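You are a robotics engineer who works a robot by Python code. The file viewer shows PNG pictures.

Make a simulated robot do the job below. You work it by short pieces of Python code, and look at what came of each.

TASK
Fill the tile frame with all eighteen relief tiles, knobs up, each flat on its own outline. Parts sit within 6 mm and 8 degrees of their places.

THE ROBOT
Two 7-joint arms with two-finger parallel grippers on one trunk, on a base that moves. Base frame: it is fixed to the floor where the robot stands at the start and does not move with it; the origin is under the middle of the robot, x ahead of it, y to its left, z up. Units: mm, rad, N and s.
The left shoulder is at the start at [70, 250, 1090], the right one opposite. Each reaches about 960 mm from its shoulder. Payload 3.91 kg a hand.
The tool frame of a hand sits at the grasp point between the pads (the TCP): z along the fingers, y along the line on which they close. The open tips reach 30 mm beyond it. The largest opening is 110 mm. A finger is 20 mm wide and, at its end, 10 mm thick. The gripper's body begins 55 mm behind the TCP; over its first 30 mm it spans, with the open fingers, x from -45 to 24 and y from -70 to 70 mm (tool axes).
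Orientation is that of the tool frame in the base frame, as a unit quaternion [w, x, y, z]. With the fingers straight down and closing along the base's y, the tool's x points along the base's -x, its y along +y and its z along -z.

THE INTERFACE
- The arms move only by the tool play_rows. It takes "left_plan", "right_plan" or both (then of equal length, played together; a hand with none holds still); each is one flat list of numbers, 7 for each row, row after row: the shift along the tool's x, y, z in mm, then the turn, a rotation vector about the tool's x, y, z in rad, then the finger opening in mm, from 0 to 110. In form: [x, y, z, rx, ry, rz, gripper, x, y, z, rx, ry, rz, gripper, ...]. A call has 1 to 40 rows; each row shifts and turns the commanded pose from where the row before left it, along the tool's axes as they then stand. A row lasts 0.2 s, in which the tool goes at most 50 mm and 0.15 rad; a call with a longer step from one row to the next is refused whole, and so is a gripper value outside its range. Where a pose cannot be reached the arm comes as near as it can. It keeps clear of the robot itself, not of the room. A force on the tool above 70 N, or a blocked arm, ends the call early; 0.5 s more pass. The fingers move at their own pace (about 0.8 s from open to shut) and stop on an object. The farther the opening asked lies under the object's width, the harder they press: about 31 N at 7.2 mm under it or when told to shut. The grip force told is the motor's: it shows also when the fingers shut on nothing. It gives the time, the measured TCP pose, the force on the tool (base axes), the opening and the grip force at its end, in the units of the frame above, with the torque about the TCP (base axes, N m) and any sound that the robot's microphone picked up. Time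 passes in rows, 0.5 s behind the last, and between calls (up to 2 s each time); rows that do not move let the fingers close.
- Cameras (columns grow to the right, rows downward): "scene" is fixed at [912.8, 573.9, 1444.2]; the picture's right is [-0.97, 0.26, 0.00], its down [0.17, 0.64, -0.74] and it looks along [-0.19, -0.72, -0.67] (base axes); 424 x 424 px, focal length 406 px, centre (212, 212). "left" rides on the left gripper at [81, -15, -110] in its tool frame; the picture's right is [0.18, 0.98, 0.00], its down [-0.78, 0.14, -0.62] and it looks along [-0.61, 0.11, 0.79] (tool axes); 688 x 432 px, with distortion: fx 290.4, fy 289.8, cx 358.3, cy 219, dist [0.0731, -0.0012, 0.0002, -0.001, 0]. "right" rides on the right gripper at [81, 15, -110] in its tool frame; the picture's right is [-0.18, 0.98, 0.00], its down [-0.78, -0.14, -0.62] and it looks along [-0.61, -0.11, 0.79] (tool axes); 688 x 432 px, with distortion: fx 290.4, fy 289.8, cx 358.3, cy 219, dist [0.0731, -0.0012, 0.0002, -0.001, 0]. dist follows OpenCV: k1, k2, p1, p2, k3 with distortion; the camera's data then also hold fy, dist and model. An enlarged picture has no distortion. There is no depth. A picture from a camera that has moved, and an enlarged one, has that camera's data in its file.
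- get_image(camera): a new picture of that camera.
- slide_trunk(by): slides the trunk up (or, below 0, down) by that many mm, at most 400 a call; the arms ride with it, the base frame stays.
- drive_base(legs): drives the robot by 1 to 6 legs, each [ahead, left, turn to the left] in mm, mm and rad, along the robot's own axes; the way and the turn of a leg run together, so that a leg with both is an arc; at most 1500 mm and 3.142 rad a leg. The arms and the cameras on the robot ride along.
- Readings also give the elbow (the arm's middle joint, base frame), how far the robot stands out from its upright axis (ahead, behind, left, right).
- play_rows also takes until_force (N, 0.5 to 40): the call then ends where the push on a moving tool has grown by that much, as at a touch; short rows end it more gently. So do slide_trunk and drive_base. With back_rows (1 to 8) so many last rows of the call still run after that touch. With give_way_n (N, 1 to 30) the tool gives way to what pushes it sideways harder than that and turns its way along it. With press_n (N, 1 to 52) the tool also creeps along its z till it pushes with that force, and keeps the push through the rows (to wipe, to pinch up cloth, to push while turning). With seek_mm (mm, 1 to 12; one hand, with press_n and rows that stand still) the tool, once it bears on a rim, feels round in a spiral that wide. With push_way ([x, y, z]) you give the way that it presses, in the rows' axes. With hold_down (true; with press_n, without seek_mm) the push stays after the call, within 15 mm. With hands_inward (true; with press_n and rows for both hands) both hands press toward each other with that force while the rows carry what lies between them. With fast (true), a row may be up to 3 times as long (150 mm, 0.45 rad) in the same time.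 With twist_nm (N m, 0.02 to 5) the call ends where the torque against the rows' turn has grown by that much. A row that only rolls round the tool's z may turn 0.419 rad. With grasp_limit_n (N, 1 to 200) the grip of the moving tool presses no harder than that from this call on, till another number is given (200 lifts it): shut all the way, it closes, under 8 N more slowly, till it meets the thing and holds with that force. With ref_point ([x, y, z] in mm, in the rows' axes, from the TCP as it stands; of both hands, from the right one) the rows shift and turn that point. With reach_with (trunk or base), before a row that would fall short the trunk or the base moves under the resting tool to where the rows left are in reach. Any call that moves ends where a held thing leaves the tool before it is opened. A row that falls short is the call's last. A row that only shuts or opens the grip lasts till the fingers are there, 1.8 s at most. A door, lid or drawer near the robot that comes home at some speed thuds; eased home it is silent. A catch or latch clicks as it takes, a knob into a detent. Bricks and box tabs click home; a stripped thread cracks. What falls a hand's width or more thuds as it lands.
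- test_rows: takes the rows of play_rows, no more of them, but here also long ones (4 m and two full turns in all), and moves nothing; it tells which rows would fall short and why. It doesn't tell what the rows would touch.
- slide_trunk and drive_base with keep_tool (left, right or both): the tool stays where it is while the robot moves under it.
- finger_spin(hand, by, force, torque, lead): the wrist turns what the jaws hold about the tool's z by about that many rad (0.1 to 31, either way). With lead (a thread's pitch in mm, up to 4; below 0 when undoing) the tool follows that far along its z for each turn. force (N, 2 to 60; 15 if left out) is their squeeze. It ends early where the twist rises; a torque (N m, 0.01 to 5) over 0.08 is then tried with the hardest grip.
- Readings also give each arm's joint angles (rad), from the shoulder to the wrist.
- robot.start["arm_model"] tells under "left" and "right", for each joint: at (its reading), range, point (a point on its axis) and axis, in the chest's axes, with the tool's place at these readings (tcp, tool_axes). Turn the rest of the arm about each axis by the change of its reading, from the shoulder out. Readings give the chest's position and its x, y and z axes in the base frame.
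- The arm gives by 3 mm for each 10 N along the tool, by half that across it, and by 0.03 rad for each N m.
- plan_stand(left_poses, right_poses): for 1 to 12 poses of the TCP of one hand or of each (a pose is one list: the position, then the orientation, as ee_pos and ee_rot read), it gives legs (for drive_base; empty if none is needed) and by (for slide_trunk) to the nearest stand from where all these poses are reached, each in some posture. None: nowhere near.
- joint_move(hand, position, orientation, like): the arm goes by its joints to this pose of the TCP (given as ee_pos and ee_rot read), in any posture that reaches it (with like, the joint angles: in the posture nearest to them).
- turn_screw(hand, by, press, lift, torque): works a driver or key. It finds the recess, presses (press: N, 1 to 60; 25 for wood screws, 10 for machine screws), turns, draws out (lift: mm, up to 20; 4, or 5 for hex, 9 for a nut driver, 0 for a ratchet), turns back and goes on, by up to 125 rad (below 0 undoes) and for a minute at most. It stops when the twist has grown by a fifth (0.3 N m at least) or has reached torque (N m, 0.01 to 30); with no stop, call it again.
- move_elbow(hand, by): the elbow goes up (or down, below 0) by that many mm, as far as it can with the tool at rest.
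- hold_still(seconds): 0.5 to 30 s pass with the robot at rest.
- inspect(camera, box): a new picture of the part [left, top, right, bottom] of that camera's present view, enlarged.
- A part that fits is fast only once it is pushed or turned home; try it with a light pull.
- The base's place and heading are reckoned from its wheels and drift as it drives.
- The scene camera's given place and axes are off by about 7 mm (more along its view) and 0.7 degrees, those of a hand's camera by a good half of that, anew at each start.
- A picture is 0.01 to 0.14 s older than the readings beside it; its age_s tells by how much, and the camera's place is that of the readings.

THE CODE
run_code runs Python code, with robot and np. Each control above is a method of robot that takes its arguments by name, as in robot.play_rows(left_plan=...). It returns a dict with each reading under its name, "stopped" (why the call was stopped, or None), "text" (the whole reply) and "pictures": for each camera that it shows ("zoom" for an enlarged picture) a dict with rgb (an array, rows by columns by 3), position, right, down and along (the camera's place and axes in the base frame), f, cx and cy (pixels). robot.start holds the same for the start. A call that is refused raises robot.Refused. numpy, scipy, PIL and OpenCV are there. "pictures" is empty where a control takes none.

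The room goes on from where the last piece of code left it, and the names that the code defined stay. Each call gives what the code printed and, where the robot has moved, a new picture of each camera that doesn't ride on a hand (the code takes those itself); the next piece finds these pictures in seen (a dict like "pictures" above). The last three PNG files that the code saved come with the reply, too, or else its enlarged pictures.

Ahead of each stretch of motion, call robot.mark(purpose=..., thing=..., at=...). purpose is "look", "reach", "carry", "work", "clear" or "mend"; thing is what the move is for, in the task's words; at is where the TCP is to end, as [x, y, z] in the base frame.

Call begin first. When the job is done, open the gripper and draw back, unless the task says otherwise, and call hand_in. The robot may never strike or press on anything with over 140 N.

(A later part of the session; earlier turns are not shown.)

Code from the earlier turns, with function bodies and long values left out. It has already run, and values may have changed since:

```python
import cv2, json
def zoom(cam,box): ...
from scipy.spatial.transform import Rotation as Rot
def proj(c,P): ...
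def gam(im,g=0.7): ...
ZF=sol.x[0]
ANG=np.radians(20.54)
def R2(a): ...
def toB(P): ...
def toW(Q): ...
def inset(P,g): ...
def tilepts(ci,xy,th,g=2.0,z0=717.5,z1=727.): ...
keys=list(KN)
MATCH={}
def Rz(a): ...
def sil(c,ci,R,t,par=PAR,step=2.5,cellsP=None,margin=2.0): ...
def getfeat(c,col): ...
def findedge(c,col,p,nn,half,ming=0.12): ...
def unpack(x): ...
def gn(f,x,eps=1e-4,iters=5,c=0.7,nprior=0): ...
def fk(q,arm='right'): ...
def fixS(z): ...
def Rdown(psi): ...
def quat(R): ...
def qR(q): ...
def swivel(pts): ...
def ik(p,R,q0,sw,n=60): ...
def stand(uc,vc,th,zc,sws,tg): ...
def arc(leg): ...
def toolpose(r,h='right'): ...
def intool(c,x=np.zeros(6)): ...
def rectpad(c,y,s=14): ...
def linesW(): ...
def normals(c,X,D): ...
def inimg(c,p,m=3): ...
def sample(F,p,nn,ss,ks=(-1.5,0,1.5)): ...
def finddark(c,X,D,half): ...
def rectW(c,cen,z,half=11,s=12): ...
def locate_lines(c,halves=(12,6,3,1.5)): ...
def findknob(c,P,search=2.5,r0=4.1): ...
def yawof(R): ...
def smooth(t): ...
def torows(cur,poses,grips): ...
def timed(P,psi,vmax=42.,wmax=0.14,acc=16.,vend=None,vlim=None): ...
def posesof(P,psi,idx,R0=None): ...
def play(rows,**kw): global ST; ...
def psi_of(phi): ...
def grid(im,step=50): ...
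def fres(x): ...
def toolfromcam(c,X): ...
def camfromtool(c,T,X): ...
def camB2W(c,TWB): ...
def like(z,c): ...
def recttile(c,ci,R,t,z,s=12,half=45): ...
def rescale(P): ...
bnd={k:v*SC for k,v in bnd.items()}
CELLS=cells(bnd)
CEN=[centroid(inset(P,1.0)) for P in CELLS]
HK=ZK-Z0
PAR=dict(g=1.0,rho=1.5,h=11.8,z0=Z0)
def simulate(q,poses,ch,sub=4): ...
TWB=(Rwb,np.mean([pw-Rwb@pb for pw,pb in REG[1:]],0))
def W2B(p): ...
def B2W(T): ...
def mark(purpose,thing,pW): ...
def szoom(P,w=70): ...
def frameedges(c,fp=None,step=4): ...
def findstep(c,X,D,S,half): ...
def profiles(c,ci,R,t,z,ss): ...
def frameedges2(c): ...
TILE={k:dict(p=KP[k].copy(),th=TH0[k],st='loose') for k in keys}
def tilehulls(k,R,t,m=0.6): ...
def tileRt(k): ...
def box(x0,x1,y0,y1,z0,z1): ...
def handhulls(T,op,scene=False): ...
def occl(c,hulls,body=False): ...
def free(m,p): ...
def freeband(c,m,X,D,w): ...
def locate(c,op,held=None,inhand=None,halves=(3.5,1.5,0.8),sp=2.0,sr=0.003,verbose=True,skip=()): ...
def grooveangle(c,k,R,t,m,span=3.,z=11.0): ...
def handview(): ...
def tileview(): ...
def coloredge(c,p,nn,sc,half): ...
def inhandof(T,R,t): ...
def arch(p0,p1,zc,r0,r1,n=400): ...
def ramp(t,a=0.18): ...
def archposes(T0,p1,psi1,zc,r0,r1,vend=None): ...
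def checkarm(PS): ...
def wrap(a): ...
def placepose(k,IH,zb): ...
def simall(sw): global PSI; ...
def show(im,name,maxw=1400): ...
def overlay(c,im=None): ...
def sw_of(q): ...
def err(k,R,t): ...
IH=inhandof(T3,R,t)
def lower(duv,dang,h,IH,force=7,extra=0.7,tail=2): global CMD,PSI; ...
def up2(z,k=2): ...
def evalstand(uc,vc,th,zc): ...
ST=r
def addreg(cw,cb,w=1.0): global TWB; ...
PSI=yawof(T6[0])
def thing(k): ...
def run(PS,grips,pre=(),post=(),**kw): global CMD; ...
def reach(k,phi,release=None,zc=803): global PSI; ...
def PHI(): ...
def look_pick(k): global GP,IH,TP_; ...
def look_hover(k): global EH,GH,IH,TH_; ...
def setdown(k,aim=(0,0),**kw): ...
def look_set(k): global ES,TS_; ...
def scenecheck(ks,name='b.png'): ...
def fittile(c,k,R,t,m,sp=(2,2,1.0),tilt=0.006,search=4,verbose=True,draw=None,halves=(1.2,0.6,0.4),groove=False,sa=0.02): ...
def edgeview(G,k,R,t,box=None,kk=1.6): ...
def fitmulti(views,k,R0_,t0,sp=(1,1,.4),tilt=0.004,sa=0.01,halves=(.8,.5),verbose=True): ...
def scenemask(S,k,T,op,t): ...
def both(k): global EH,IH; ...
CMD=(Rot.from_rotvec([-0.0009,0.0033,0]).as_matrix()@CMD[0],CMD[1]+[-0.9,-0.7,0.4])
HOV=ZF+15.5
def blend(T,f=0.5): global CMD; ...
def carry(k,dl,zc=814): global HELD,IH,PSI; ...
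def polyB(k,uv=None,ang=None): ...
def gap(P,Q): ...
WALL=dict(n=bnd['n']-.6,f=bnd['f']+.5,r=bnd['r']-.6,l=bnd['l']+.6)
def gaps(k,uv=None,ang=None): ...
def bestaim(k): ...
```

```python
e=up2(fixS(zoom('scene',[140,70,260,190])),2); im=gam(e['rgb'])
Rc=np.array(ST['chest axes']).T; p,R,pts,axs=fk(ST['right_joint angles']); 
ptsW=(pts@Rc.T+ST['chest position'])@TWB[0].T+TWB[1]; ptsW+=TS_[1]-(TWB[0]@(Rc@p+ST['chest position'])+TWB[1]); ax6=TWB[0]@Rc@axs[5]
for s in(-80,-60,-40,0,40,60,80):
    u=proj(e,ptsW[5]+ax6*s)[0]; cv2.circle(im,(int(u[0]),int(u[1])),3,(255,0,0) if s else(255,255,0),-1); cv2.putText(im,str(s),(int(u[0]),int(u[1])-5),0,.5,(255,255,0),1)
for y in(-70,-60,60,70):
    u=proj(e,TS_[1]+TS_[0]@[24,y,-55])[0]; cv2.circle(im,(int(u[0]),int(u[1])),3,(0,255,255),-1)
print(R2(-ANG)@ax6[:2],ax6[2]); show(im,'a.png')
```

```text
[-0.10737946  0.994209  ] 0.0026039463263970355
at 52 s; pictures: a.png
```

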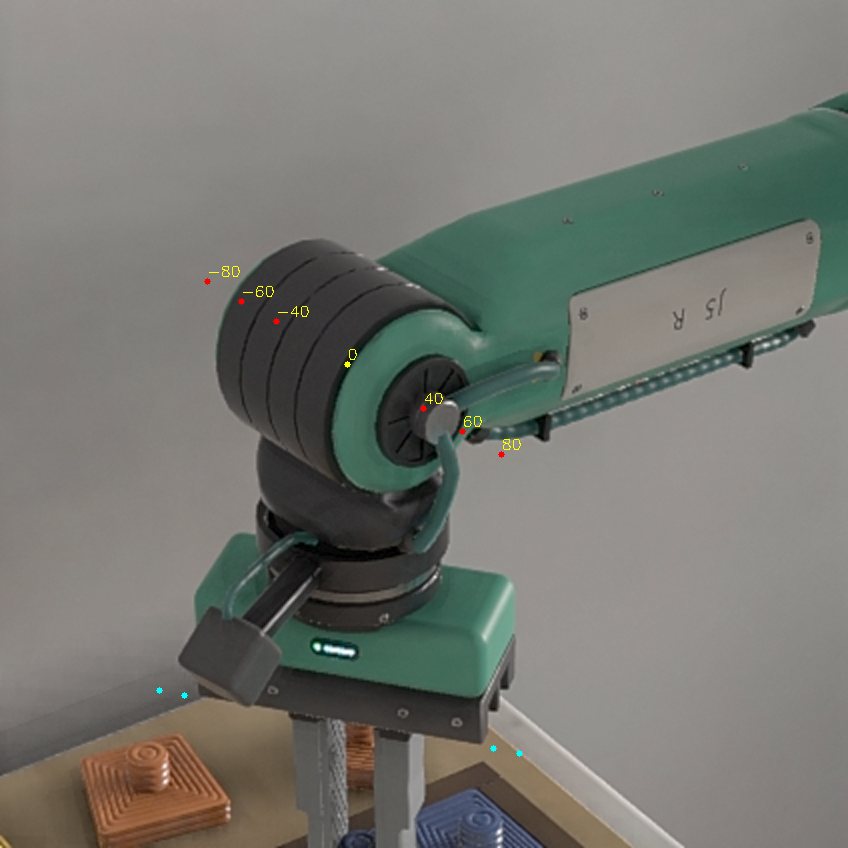

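```python
blend(TS_,.5); reach('t1',42,release='b4'); V,C=look_pick('t1'); scenecheck(['b4','b5'])
```

```text
t 52.9 stop None p [ 740.7 -275.6  765.1] phi 40.3 tilt [0. 0.] F [0.0, -0.9, -0.9] open 33.6 0.0 elbow [-382. -136.] 940.2 q [-0.911, 0.396, 1.037, 2.035, -2.208, 1.646, -0.579]
['left_mean force: [-0.32, 0.03, 0.0]', 'right_mean force: [0.2, -0.15, 0.15]', "right joints allow a turn about the tool's z of: [4.014, -2.443]"]
 sim: min elbow v -169 z 947 end [ -40. -106.] 1020 q end [-0.    1.15  0.32  0.63 -2.06  1.41 -1.02] margin [0.24 0.81 1.48 0.47 0.66 0.3  1.98]
t 56.3 stop None p [1086.8 -264.1  757. ] phi 42.8 tilt [-3.2  5.1] F [-0.1, -0.7, 0.7] open 33.6 0.0 elbow [ -37. -113.] 1020.2 q [-0.105, 1.185, 0.318, 0.679, -1.963, 1.395, -0.995]
["right joints allow a turn about the tool's z of: [4.189, -1.92]"]
 locate: lines 0 0.00 frame {} knobs {'t1': [0.0, 0.07], 't2': [-0.1, -0.02], 'o4': [0.26, -0.04]}
   dx [-1.03 -0.22 -0.64] [ 0.1 -3.6 -0.5] sigma [0.19 0.11 0.27]
 actual-cmd [-1.86 -3.59  1.35] fk-cmd [-1.17 -3.4   2.17] tilt [1.7 1.1] yaw -0.04
 fit t1 ring 0.12 3.92 [-0.13  0.17] dx [0.38 0.06 0.43] [-0.04 -0.    0.17] sig z 0.29 a 0.09 edges {'0': (12, 0.13, 0.1), '1': (32, 0.01, 0.0), '2g': (17, 0.08, -0.0), '3': (8, -0.05, 0.1), '4': (21, 0.07, -0.1), '5': (11, 0.06, -0.2)}
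 in hand [ 4.19  0.26 45.92]
 scene b4 err uv [-1.63 -0.63] h 0.00 ang -0.25 tilt [-0.2  0.5] ring-model [-0.66 -0.23]
 scene b5 err uv [ 0.11 -0.09] h 0.00 ang -0.26 tilt [-0.3 -0. ] ring-model [-0.37 -0.25]
at 56 s; pictures: scene, a.png, b.png
```

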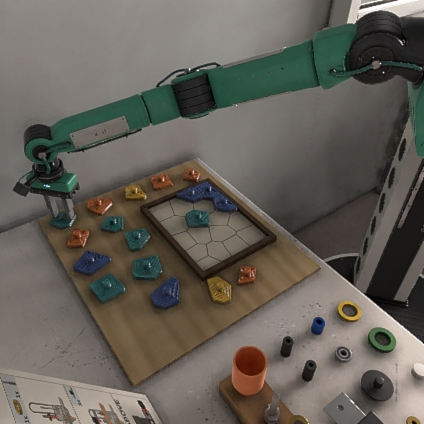

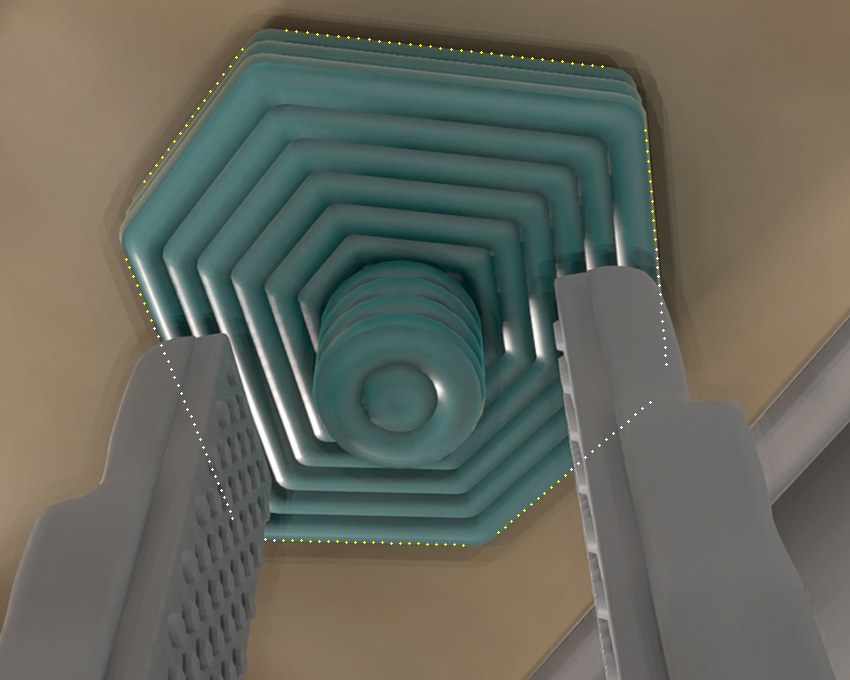

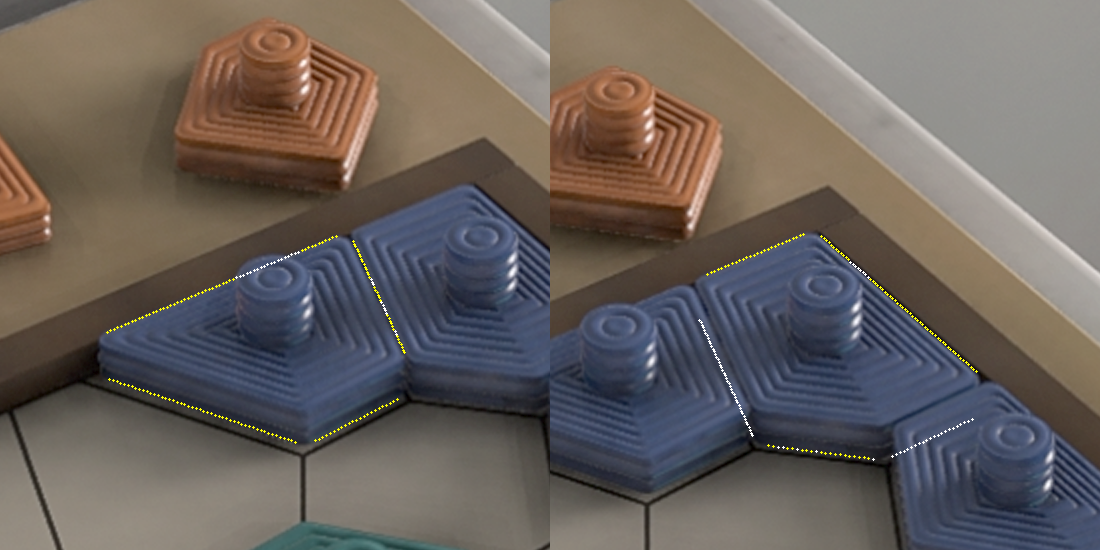

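```python
TILE['b4']['p'][0]-=0.2
blend(TP_,-0.3)
carry('t1',15); V,C=look_hover('t1'); both('t1'); AIM=bestaim('t1')
```

```text
turn 14.6 rows 13
 sim: min elbow v -184 z 978 end [-387. -164.] 978 q end [-1.01  0.47  0.95  2.18 -2.17  1.6  -0.65] margin [0.13 0.87 1.54 0.32 0.7  0.35 2.01]
t 60.0 stop None p [ 717.2 -224.9  778.9] phi 57.1 tilt [-7.2 -0.6] F [-0.3, 0.2, -0.3] open 16.5 30.6 elbow [-375. -151.] 950.4 q [-0.951, 0.442, 0.96, 2.171, -2.192, 1.649, -0.686]
["right joints allow a turn about the tool's z of: [4.014, -2.443]"]
 locate: lines 108 0.02 frame {'n2': (22, 0.07), 'f1': (9, -0.0), 'r1': (15, 0.05), 'r2': (29, 0.1)} knobs {'b3': [-0.25, 0.11], 'b5': [-0.06, -0.19], 't6': [-0.19, -0.01]}
   dx [-0.99 -0.78  0.  ] [ 0.6 -2.5 -2. ] sigma [0.04 0.04 0.05]
 actual-cmd [ 2.08  1.55 -1.37] tilt [-2.6  0.7] yaw -0.17
 fit t1 ring 0.12 3.88 [0.13 0.05] dx [-0.06 -0.14 -0.28] [-0.12  0.1  -0.01] sig z 0.25 a 0.09 edges {'0': (26, -0.15, -0.6), '1': (32, -0.05, 0.0), '2g': (17, 0.02, -0.2), '3': (17, -0.06, 0.2), '4': (13, 0.04, -0.0)}
 HOVER err uv [2.29 0.68] h 13.85 ang -0.19 tilt [5.6 3.5] in hand [ 4.03e+00 -3.00e-02  4.62e+01]
 multi dx [-0.1  -0.1  -0.21] [-0.07  0.06 -0.06] sig [0.09 0.16 0.2 ] bias [-0.09 -0.01  0.05 -0.05  0.05  0.23 -0.09  0.09  0.17 -0.07  0.05] [5, 6]
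 BOTH err uv [2.16 0.62] h 13.64 ang -0.25 tilt [6.7 4.8] [ 3.91 -0.1  46.41]
 aim [-0. -0.] {'t2?': 2.0, 'b2?': 2.0, 'b3': 2.36, 'b4': 2.39, 'b5': 1.56, 't6': 1.69}
at 60 s; pictures: scene, a.png, b.png, c.png
```

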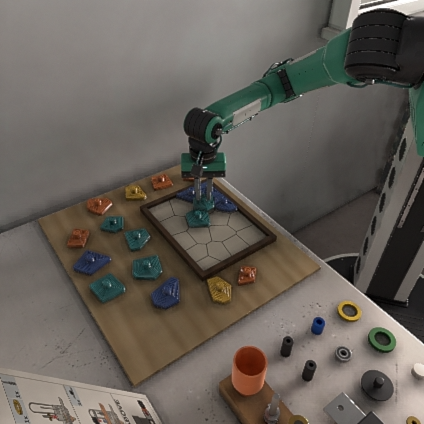

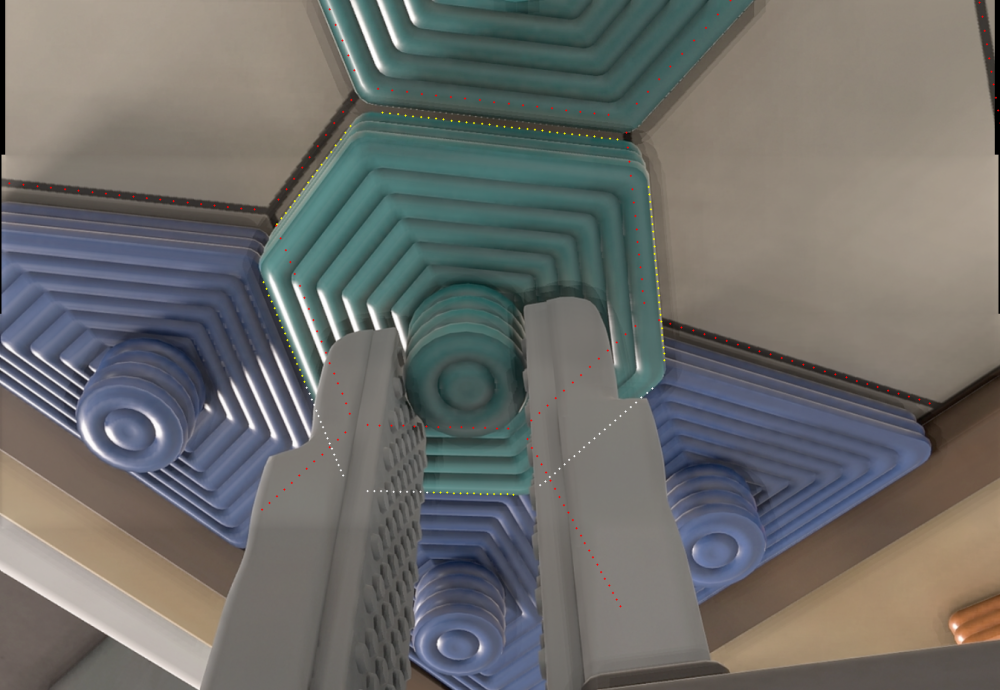

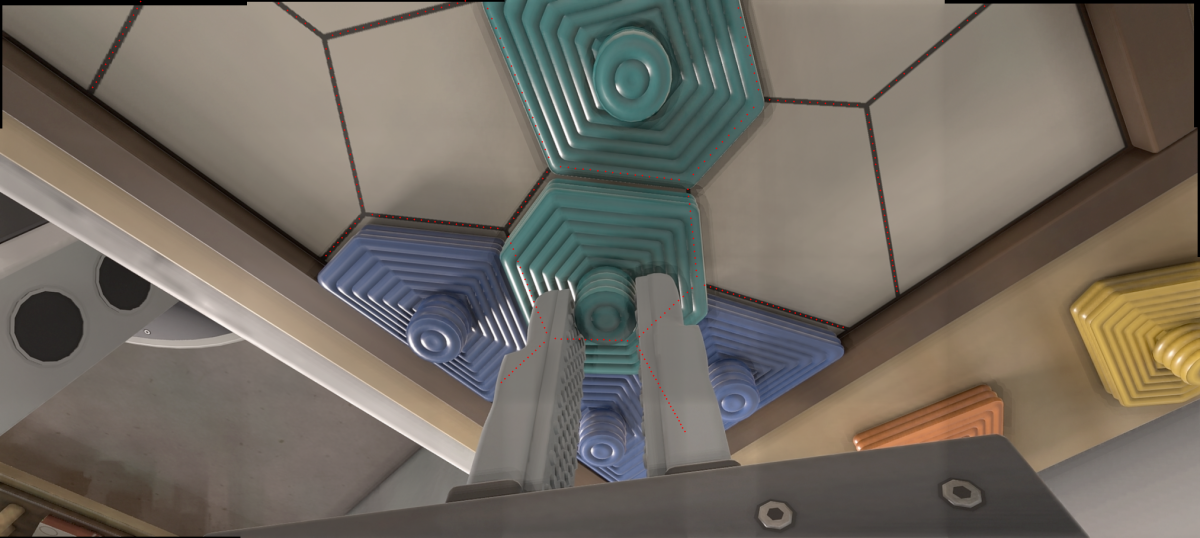

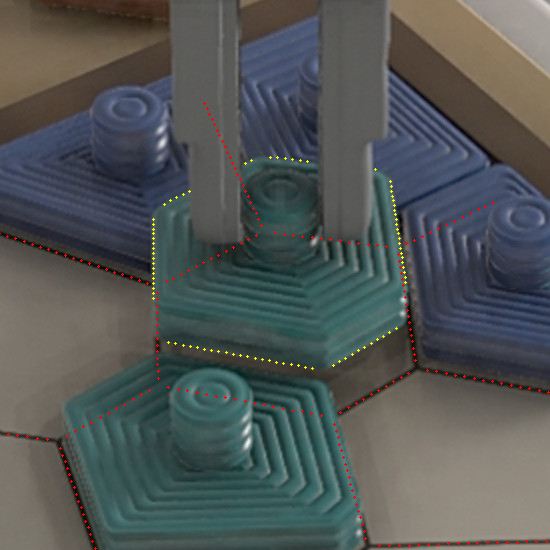

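```python
HOV=ZF+16.5
def lower(duv,dang,h,IH,force=7,extra=1.5,tail=2):
    global CMD,PSI
    d=R2(ANG)@np.array(duv); H=h+extra; z1=np.clip(h-14.3,0.0,2.5); zs=[z1,z1+.2*(H-z1),z1+.55*(H-z1),z1+.86*(H-z1),H]; PS=[]
    t0=CMD[1]+CMD[0]@IH[1]
    for z in zs:
        R=Rz(dang)@CMD[0]; PS.append((R,t0+np.r_[d,-z]-R@IH[1]))
    PS+=[PS[-1]]*tail
    r=play(torows(CMD,PS,[0]*len(PS)),until_force=force); CMD=PS[-1]; PSI+=dang; print(' commanded',np.round(duv,2),round(-H,2)); return r
def carry(k,dl,zc=814):
    global PSI,IH,HELD
    IH=(IH[0],IH[1]*[1,0,1]); psi1,p1=placepose(k,IH,HOV); psi1=PSI+np.radians(dl)+wrap(psi1-PSI-np.radians(dl))
    PS,_=archposes(CMD,p1,psi1,zc,30,14); print(' turn %.1f rows %d'%(np.degrees(psi1-PSI),len(PS)))
    tx=robot.test_rows(right_plan=torows(CMD,PS,[0]*len(PS)))['text']
    if not tx.startswith('every'): raise RuntimeError(tx)
    mark('carry',thing(k),p1-[0,0,HOV-ZF]); run(PS,[0]*len(PS),pre=[0,0,0,0,0,0,0]); PSI=psi1; TILE[k]['st']='held'
setdown('t1',aim=(.45,0)); V,C=look_set('t1'); print(gaps('t1'),TS_[1]-CMD[1])
```

```text
t 61.6 stop stopped in row 5 (right hand): the force on the tool changed by as much as was asked; the commanded pose now lies on the row's line, as far along as the tool got p [ 714.4 -224.7  772.1] phi 57.1 tilt [-4.4 -1. ] F [0.4, -0.3, -1.0] open 16.9 30.7 elbow [-381. -149.] 952.8 q [-0.955, 0.433, 0.944, 2.166, -2.203, 1.632, -0.689]
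["right joints allow a turn about the tool's z of: [4.014, -2.443]", "stopped in row 5 (right hand): the force on the tool changed by as much as was asked; the commanded pose now lies on the row's line, as far along as the tool got"]
 commanded [-1.71 -0.62] -15.14
 locate: lines 102 0.02 frame {'n2': (22, 0.07), 'f1': (9, -0.0), 'r1': (18, 0.05), 'r2': (28, 0.1)} knobs {'b3': [-0.29, 0.1], 'b5': [-0.02, -0.2], 't6': [-0.2, -0.01]}
   dx [-0.19  0.33 -0.66] [ 0.3 -3.5 -0.1] sigma [0.04 0.03 0.05]
 rigid err uv [-0.71  1.04] h 6.22 ang -0.23 tilt [6.  3.1]
 fit t1 ring 0.11 4.11 [0.17 0.28] dx [ 0.29  0.9  -0.01] [-0.08  0.01  0.06] sig z 0.03 a 0.08 edges {'0': (26, -0.07, -0.2), '1': (32, -0.21, 0.1), '2g': (17, 0.35, -0.0), '3': (18, -0.06, 0.6), '4': (8, -0.0, -0.0)}
 SET err uv [-0.12  1.78] h 6.21 ang -0.17 tilt [6.2 4.6]
{'t2?': 0.15, 'b2?': 2.9, 'b3': 1.52, 'b4': 4.27, 'b5': 2.95, 't6': 0.41} [0.58386572 2.04962723 6.34014746]
at 62 s; pictures: scene, a.png
```

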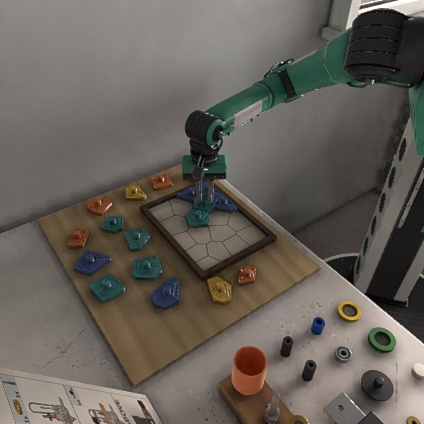

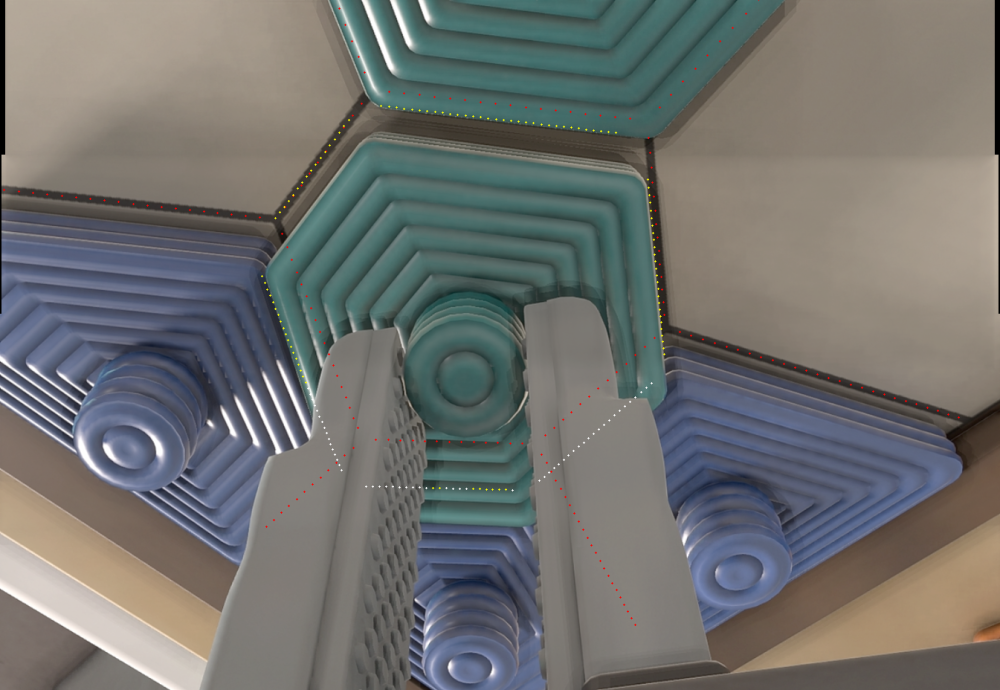

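```python
TILE['t1']['st']='held'
T=TS_; op=ST['right_opening']; G=like(tileview(),C); S=up2(szoom(T[1]-[0,0,35])); mg=occl(G,handhulls(T,op),True); ms=scenemask(S,'t1',T,op,EH[1])
def tilted(T,IH,a,piv):
    Ry=Rot.from_rotvec([0,a,0]).as_matrix(); return T[0]@Ry@IH[0],T[1]+T[0]@(piv+Ry@(IH[1]-piv))
ims=[]
for a in(-10,-14,-18):
    R,t=tilted(T,IH,np.radians(a),np.array([IH[1][0],0,25.])); Q,sc,rr=findknob(G,t+R@[0,0,HK],search=3,r0=3.9); print(a,(Q-(t+R@[0,0,HK])).round(2),sc,rr)
    im=gam(G['rgb']); p,_,_,_=sil(G,13,R,t,PAR,step=1.5)
    for u in p: cv2.circle(im,(int(round(u[0])),int(round(u[1]))),2,(255,255,0),-1)
    ims.append(im[130:760,320:950])
show(np.hstack(ims),'a.png',1800); show(cv2.resize(gam(S['rgb'])[200:700,150:700],None,fx=2,fy=2,interpolation=cv2.INTER_CUBIC),'b.png')
for k in['b3','b4','b5','t6']:
    Q,sc,rr=findknob(C,TILE[k]['p'],r0=3.9); print(k,None if Q is None else(Q-TILE[k]['p']).round(2),round(sc,3))
```

```text
-10 [0.24 0.34 0.  ] 0.109785296 4.11509919017507
-14 [ 0.14 -0.05  0.  ] 0.10903279 4.12607423066002
-18 [ 0.05 -0.41  0.  ] 0.10776495 4.111275237254497
b3 [-0.3   0.11  0.  ] 0.12
b4 [-0.01 -0.21  0.  ] 0.112
b5 [-0.02 -0.22  0.  ] 0.105
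t6 [-0.2  -0.02  0.  ] 0.12
at 62 s; pictures: a.png, b.png
```

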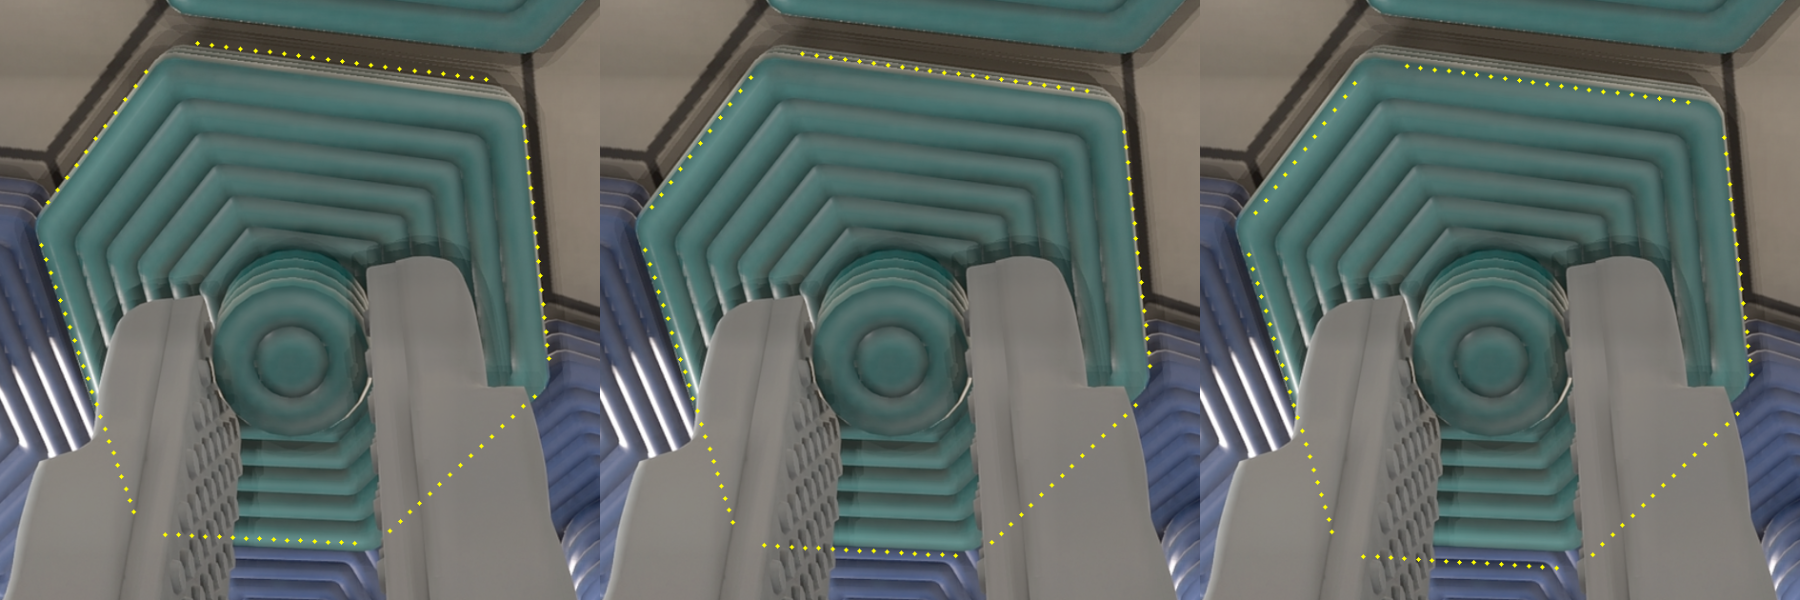

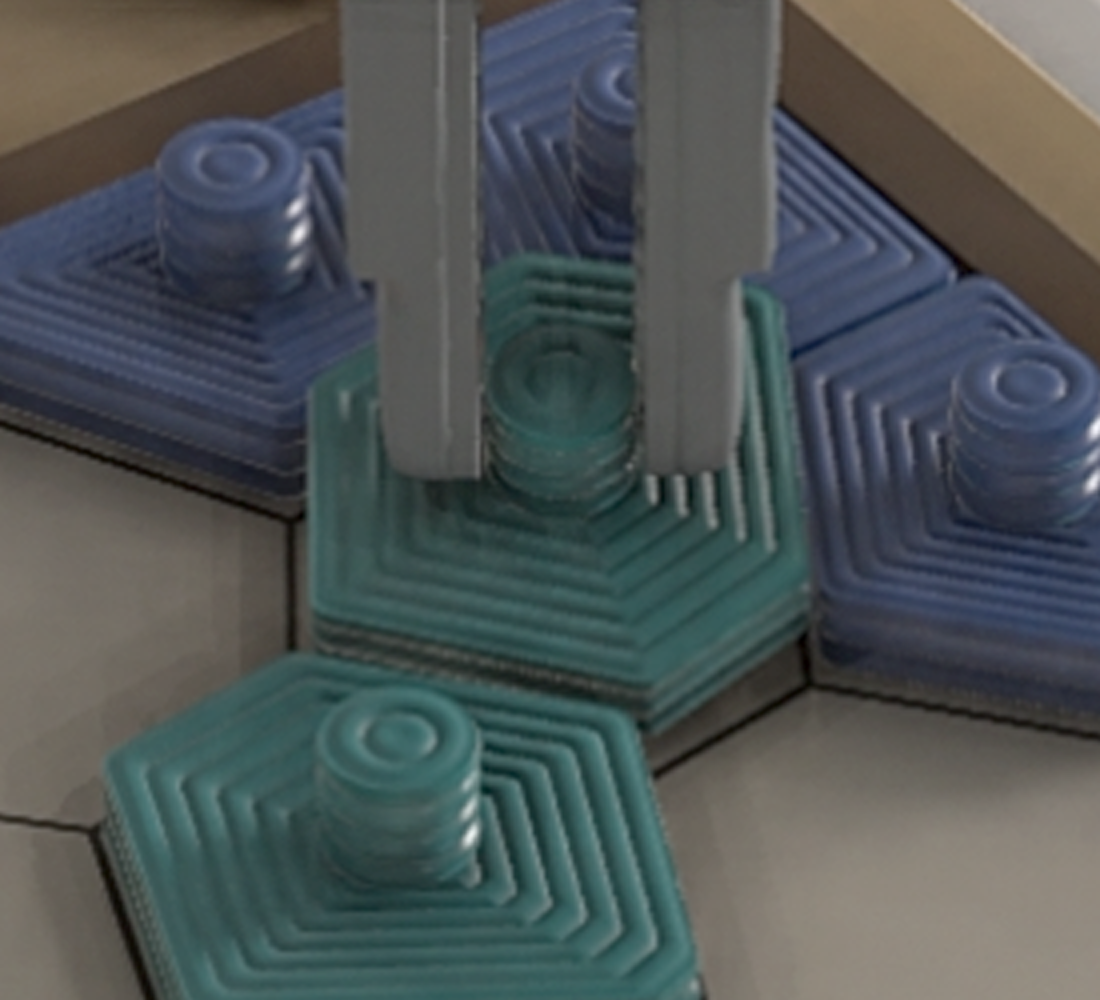

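```python
R,t=tilted(T,IH,np.radians(-12.5),np.array([IH[1][0],0,25.]))
R,t=fitmulti([(G,mg,True,1),(S,ms,False,1.4)],'t1',R,t,sp=(1,1,.6),tilt=.02,halves=(1,.6,.4)); print(err('t1',R,t)); IH=inhandof(T,R,t); print(IH[1],Rot.from_matrix(IH[0]@np.linalg.inv(IH[0]*0+Rdown(0).T@Rz(np.arctan2((Rdown(0)@IH[0])[1,0],(Rdown(0)@IH[0])[0,0])))).as_rotvec())
Pw=np.c_[inset(CELLS[13],1.0)-CEN[13],np.zeros(6)]@R.T+t; print('corner heights',(Pw[:,2]-ZF).round(1))
for k in['b3','b4','b5','t6']:
    Q,sc,rr=findknob(C,TILE[k]['p'],r0=3.9); TILE[k]['p']=Q
print(gaps('t1',np.zeros(2),0))
CMD=(Rdown(PSI),T[1].copy()); CMD=(T[0],T[1].copy())
R1=Rz(ANG); t1_=np.r_[toW(CEN[13]+[.2,.2]),ZF+17]; rv=Rot.from_matrix(R1@R.T).as_rotvec(); PS=[]
for f,fz,fxy in((.05,.2,0),(.25,.55,.1),(.55,.9,.45),(.83,1.1,.8),(1,1.1,1),(1,1,1)):
    Rt=Rot.from_rotvec(rv*f).as_matrix()@R; tt=t+(t1_-t)*[fxy,fxy,fz]; Rtool=Rt@IH[0].T; PS.append((Rtool,tt-Rtool@IH[1]))
    print((np.c_[inset(CELLS[13],1.0)-CEN[13],np.zeros(6)]@Rt.T+tt)[:,2].round(1)-round(ZF,1))
mark('mend',thing('t1'),PS[-1][1]); run(PS,[0]*len(PS)); PSI=yawof(CMD[0])
V,C=look_hover('t1'); A_=TH_[1].copy()
r=robot.hold_still(seconds=1.0); print(r['t'],r['right_ee_pos']); ST=r
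V,C=look_hover('t1'); print('creep',(TH_[1]-A_).round(2)); both('t1')
```

```text
multi dx [-0.24  0.56  0.42] [ 0.44  0.97 -0.69] sig [0.14 0.25 0.29] bias [0.14 0.08 0.06 0.05 0.02 0.12 0.06 0.22 0.01] [5, 4]
err uv [-3.29 -2.22] h 7.14 ang -1.50 tilt [ 73.7 205.7]
[-0.23670129 -0.45995335 45.48351086] [ 0.02465698 -0.22048147 -0.01202976]
corner heights [ 9.3  2.1  0.5  4.3 13.1 13.8]
{'t2?': 2.0, 'b2?': 2.0, 'b3': 2.68, 'b4': 2.58, 'b5': 1.77, 't6': 1.57}
[11.1  4.4  2.9  6.4 14.8 15.5]
[14.2  8.8  7.6 10.4 17.1 17.6]
[17.  13.7 13.  14.8 18.7 19. ]
[18.4 17.1 16.9 17.5 19.  19.1]
[18. 18. 18. 18. 18. 18.]
[17. 17. 17. 17. 17. 17.]
 sim: min elbow v -150 z 950 end [-429. -130.] 950 q end [-0.96  0.32  1.05  2.15 -2.06  1.5  -0.86] margin [0.19 0.72 1.52 0.35 0.66 0.38 2.14]
t 63.7 stop None p [ 713.7 -231.3  780.4] phi 58.3 tilt [ 67.1 206.6] F [0.3, 0.1, -0.9] open 16.9 30.7 elbow [-418. -114.] 928.7 q [-0.904, 0.288, 1.073, 2.155, -2.089, 1.557, -0.897]
["right joints allow a turn about the tool's z of: [4.189, -2.094]"]
 locate: lines 125 0.02 frame {'n2': (34, 0.0), 'f1': (12, 0.0), 'r1': (19, 0.0), 'r2': (5, 0.26)} knobs {'b3': [-0.1, 0.0], 't6': [-0.03, 0.01]}
   dx [ 0.1   0.46 -1.17] [ 0.8 -1.4 -0.2] sigma [0.05 0.04 0.08]
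 actual-cmd [-0.05 -0.49 -0.46] tilt [ 72.2 204.2] yaw 0.05
 fit t1 ring 0.12 3.88 [ 0.05 -0.02] dx [-0.09 -0.03 -0.07] [0.06 0.02 0.17] sig z 0.29 a 0.11 edges {'0': (26, -0.07, -0.2), '1g': (32, 0.08, -0.1), '2g': (17, 0.08, -0.2), '3': (16, -0.02, -0.2), '4': (13, 0.0, 0.1)}
 HOVER err uv [-0.04 -0.5 ] h 16.43 ang 0.16 tilt [-3.1  3.8] in hand [-0.3  -0.54 45.54]
64.7 [713.7, -231.4, 780.5]
 locate: lines 126 0.02 frame {'n2': (30, -0.0), 'f1': (10, -0.01), 'r1': (19, 0.04), 'r2': (5, 0.24)} knobs {'b3': [-0.1, 0.0], 't6': [-0.02, 0.02]}
   dx [ 0.28  0.21 -0.58] [ 0.8 -1.7 -0.2] sigma [0.05 0.04 0.08]
 actual-cmd [ 0.19 -0.81 -0.02] tilt [ 72.4 203.9] yaw 0.06
 fit t1 ring 0.12 3.89 [ 0.05 -0.  ] dx [-0.03 -0.01 -0.04] [ 0.05  0.04 -0.04] sig z 0.29 a 0.10 edges {'0': (26, -0.06, -0.0), '1g': (32, 0.09, -0.1), '2g': (17, 0.09, -0.3), '3': (16, -0.02, -0.2), '4': (13, 0.03, -0.0)}
 HOVER err uv [ 0.04 -0.9 ] h 16.84 ang 0.13 tilt [-2.7  3.2] in hand [-0.32 -0.57 45.57]
creep [ 0.24 -0.32  0.45]
 multi dx [-0.    0.01  0.01] [ 0.03 -0.02 -0.18] sig [0.09 0.15 0.2 ] bias [-0.07  0.1   0.1  -0.02  0.02  0.22 -0.17  0.07 -0.02 -0.09  0.04] [5, 6]
 BOTH err uv [ 0.04 -0.89] h 16.85 ang -0.05 tilt [-2.9  2.7] [-0.31 -0.57 45.57]
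at 65 s; pictures: scene, a.png, b.png, c.png
```

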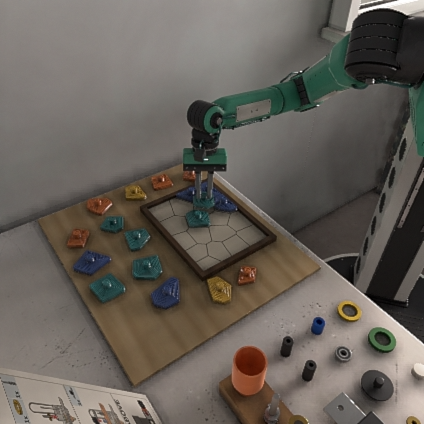

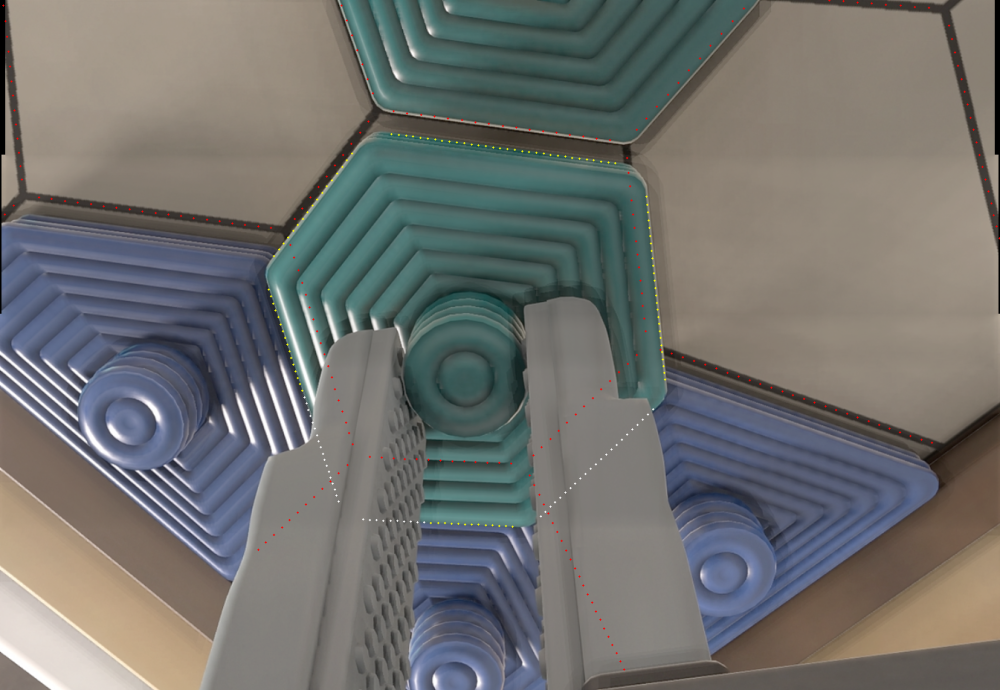

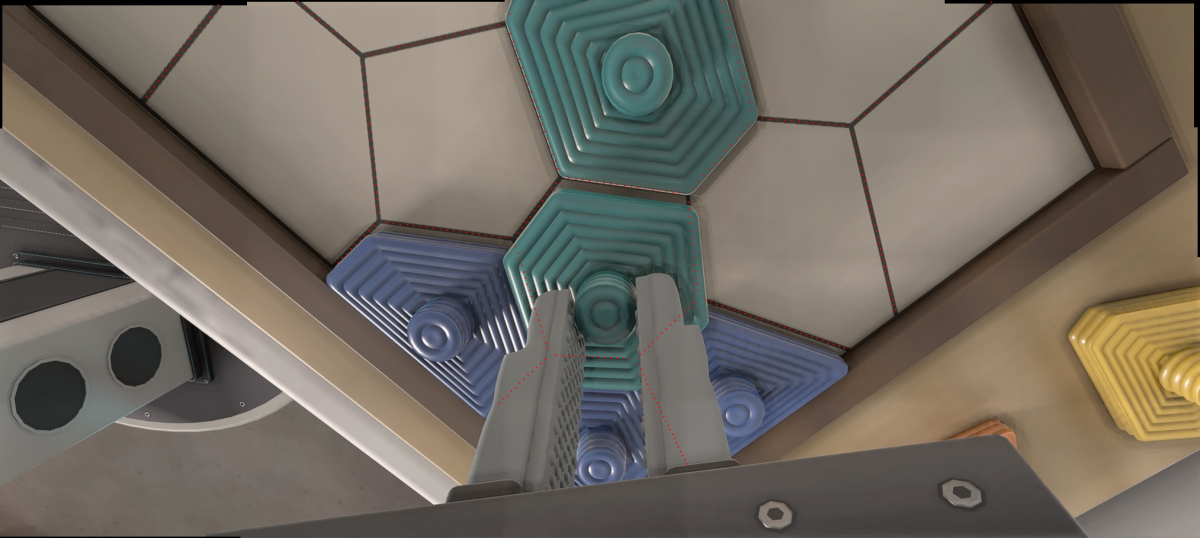

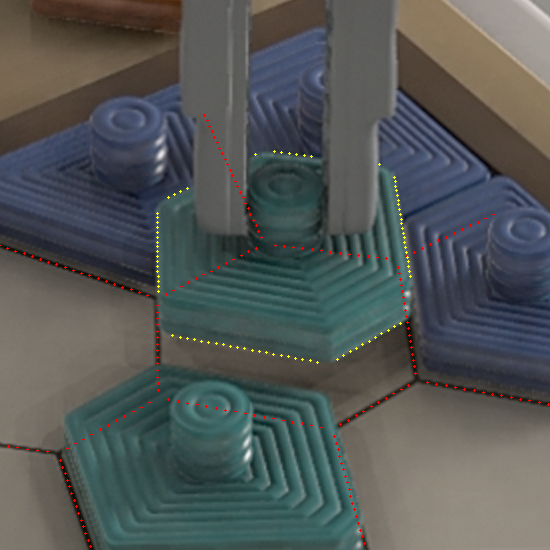

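```python
def nudge(duv,dang,dz,wait=4,grip=0,**kw):
    global CMD,PSI
    t0=CMD[1]+CMD[0]@IH[1]; R=Rz(dang)@CMD[0]; P=(R,t0+np.r_[R2(ANG)@np.array(duv),dz]-R@IH[1]); PS=[P]*(1+wait)
    r=play(torows(CMD,PS,[grip]*len(PS)),**kw); CMD=P; PSI+=dang; print(' commanded',np.round(duv,2),round(dz,2),round(np.degrees(dang),2)); return r
def eh(k):
    R,t=EH; return toB(t)-CEN[MATCH[k]],wrap(np.arctan2(R[1,0],R[0,0])-ANG),t[2]-ZF
AIM=np.array(bestaim('t1')); e,a,h=eh('t1'); nudge(AIM-e,-a,15.0-h)
V,C=look_hover('t1'); both('t1'); e,a,h=eh('t1'); print(gaps('t1',e,a))
```

```text
aim [-0.15 -0.  ] {'t2?': 1.98, 'b2?': 2.13, 'b3': 2.55, 'b4': 2.59, 'b5': 1.66, 't6': 1.69}
t 65.7 stop None p [ 714.1 -231.7  779.1] phi 58.3 tilt [ 67.1 206.6] F [-0.4, -0.5, -0.7] open 16.9 30.4 elbow [-419. -115.] 926.3 q [-0.902, 0.286, 1.068, 2.154, -2.093, 1.553, -0.897]
['left_mean force: [-0.21, -0.01, -0.26]', 'right_mean force: [0.07, -0.17, -0.99]', "right joints allow a turn about the tool's z of: [4.189, -2.094]"]
 commanded [-0.19  0.89] -1.85 0.05
 locate: lines 124 0.02 frame {'n2': (31, 0.04), 'f1': (9, 0.0), 'r1': (19, 0.05), 'r2': (7, 0.25)} knobs {'b3': [-0.09, -0.04], 't6': [-0.0, 0.0]}
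   dx [-1.26  0.88  0.13] [-0.5 -2.1 -1.6] sigma [0.05 0.04 0.08]
 actual-cmd [ 0.67 -0.95 -0.35] tilt [ 72.3 204.2] yaw 0.00
 fit t1 ring 0.12 3.88 [0.03 0.01] dx [ 0.01 -0.01 -0.03] [0.   0.02 0.24] sig z 0.29 a 0.11 edges {'0': (26, -0.05, -0.3), '1g': (32, 0.1, -0.1), '2g': (17, 0.09, -0.3), '3': (16, -0.04, -0.0), '4': (13, 0.04, 0.1)}
 HOVER err uv [ 0.26 -0.31] h 14.64 ang 0.19 tilt [-2.4  2.4] in hand [-0.33 -0.56 45.6 ]
 multi dx [ 0. -0.  0.] [ 0.01 -0.04 -0.2 ] sig [0.09 0.15 0.2 ] bias [-0.07  0.12  0.1  -0.01  0.04  0.22 -0.14  0.08 -0.05 -0.09  0.06] [5, 6]
 BOTH err uv [ 0.26 -0.31] h 14.64 ang -0.01 tilt [-3.1  2.2] [-0.33 -0.56 45.59]
{'t2?': 2.33, 'b2?': 1.6, 'b3': 3.06, 'b4': 2.26, 'b5': 1.75, 't6': 1.56}
at 66 s; pictures: scene, a.png, b.png, c.png
```

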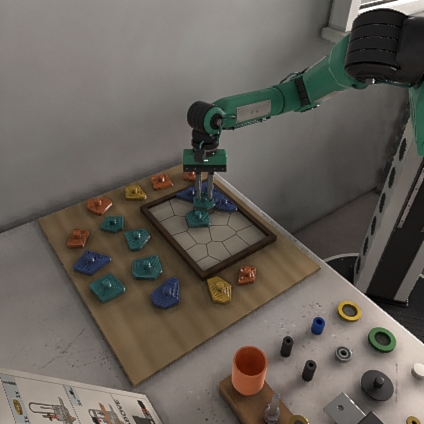

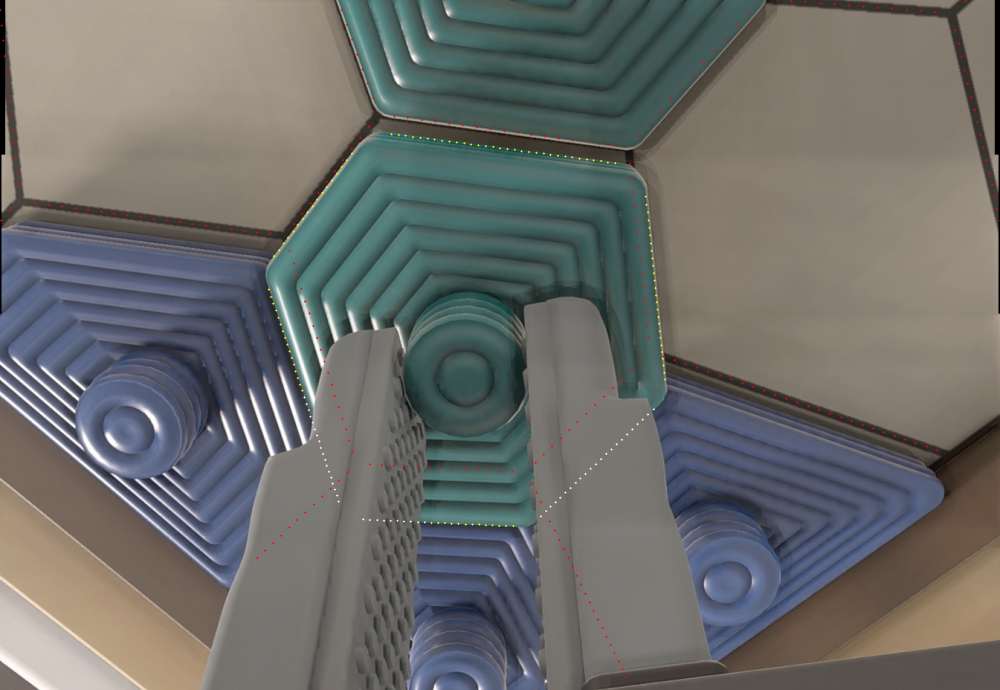

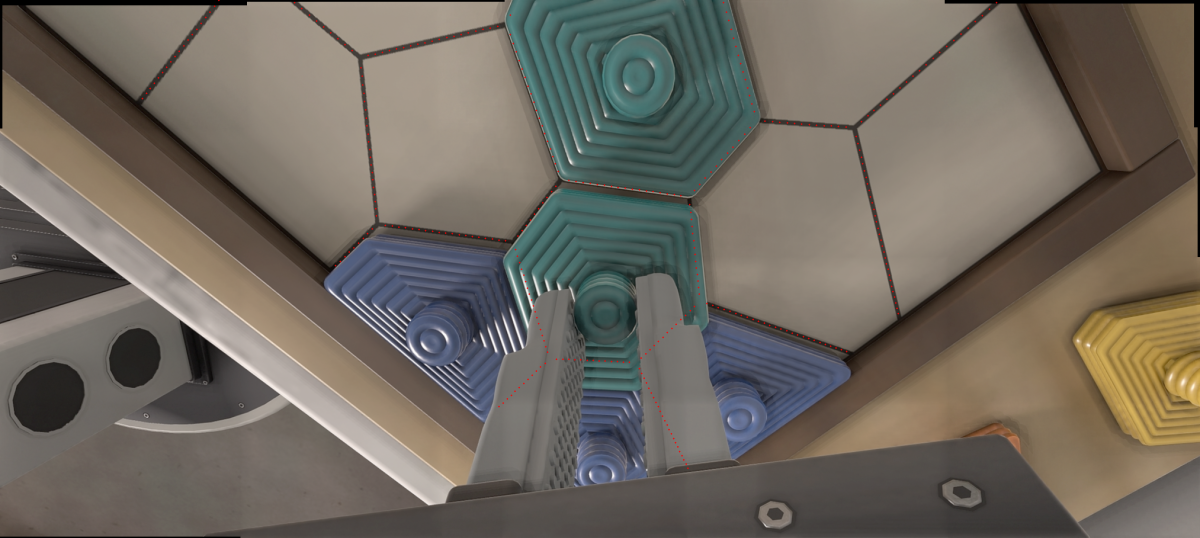

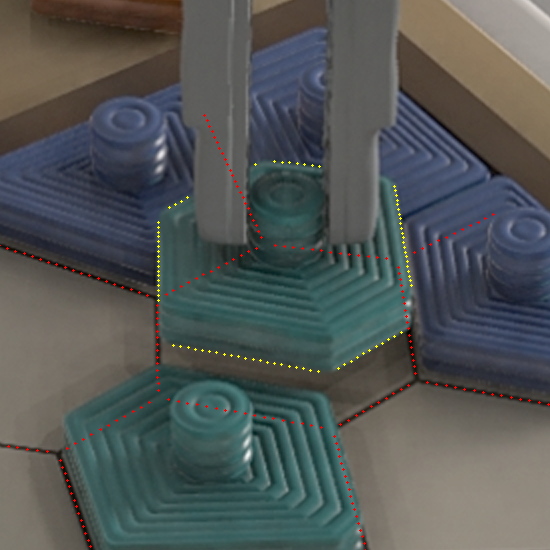

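```python
def insert(h,force=6,extra=1.3,tail=2,duv=(0,0)):
    global CMD
    H=h+extra; zs=np.r_[1.3,3.0,5.2,5.2+(H-5.2)*np.array([.38,.76,1.0])]; d=R2(ANG)@np.array(duv)
    PS=[(CMD[0],CMD[1]+np.r_[d,-z]) for z in zs]; PS+=[PS[-1]]*tail
    r=play(torows(CMD,PS,[0]*len(PS)),until_force=force); CMD=PS[-1]; return r
mark('carry',thing('t1'),CMD[1]-[0,0,h]); insert(h); V,C=look_set('t1'); print(gaps('t1'),TS_[1]-CMD[1])
```

```text
t 67.5 stop None p [ 712.1 -231.8  765. ] phi 58.3 tilt [ 65.6 205.4] F [-1.7, 0.7, 1.7] open 16.9 31.0 elbow [-422. -109.] 922.1 q [-0.895, 0.279, 1.04, 2.128, -2.112, 1.527, -0.913]
['left_mean force: [-0.08, -0.03, -0.11]', 'right_mean force: [-1.35, 0.43, 1.62]', "right joints allow a turn about the tool's z of: [4.363, -2.094]"]
 locate: lines 119 0.02 frame {'n2': (25, -0.0), 'f1': (9, -0.0), 'r1': (19, -0.0), 'r2': (9, 0.15)} knobs {'b3': [-0.1, 0.0], 't6': [-0.01, 0.01]}
   dx [-0.62 -0.92 -0.25] [-0.5 -0.8 -0.5] sigma [0.04 0.03 0.08]
 rigid err uv [-0.55 -0.56] h 0.31 ang -0.06 tilt [-0.2  1.8]
 fit t1 ring 0.12 3.92 [-0.04  0.09] dx [ 0.09 -0.03  0.  ] [-0.02  0.01 -0.  ] sig z 0.03 a 0.08 edges {'0': (26, 0.19, 0.1), '1g': (32, 0.18, -0.0), '2g': (17, 0.18, 0.2), '3': (16, 0.1, 0.0), '4': (13, 0.12, -1.2)}
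 SET err uv [-0.55 -0.68] h 0.00 ang -0.06 tilt [0.1 0.3]
{'t2?': 2.6, 'b2?': 2.06, 'b3': 2.56, 'b4': 1.96, 'b5': 0.93, 't6': 2.4} [ 0.11458501 -1.4886551   1.27226612]
at 68 s; pictures: scene, a.png
```

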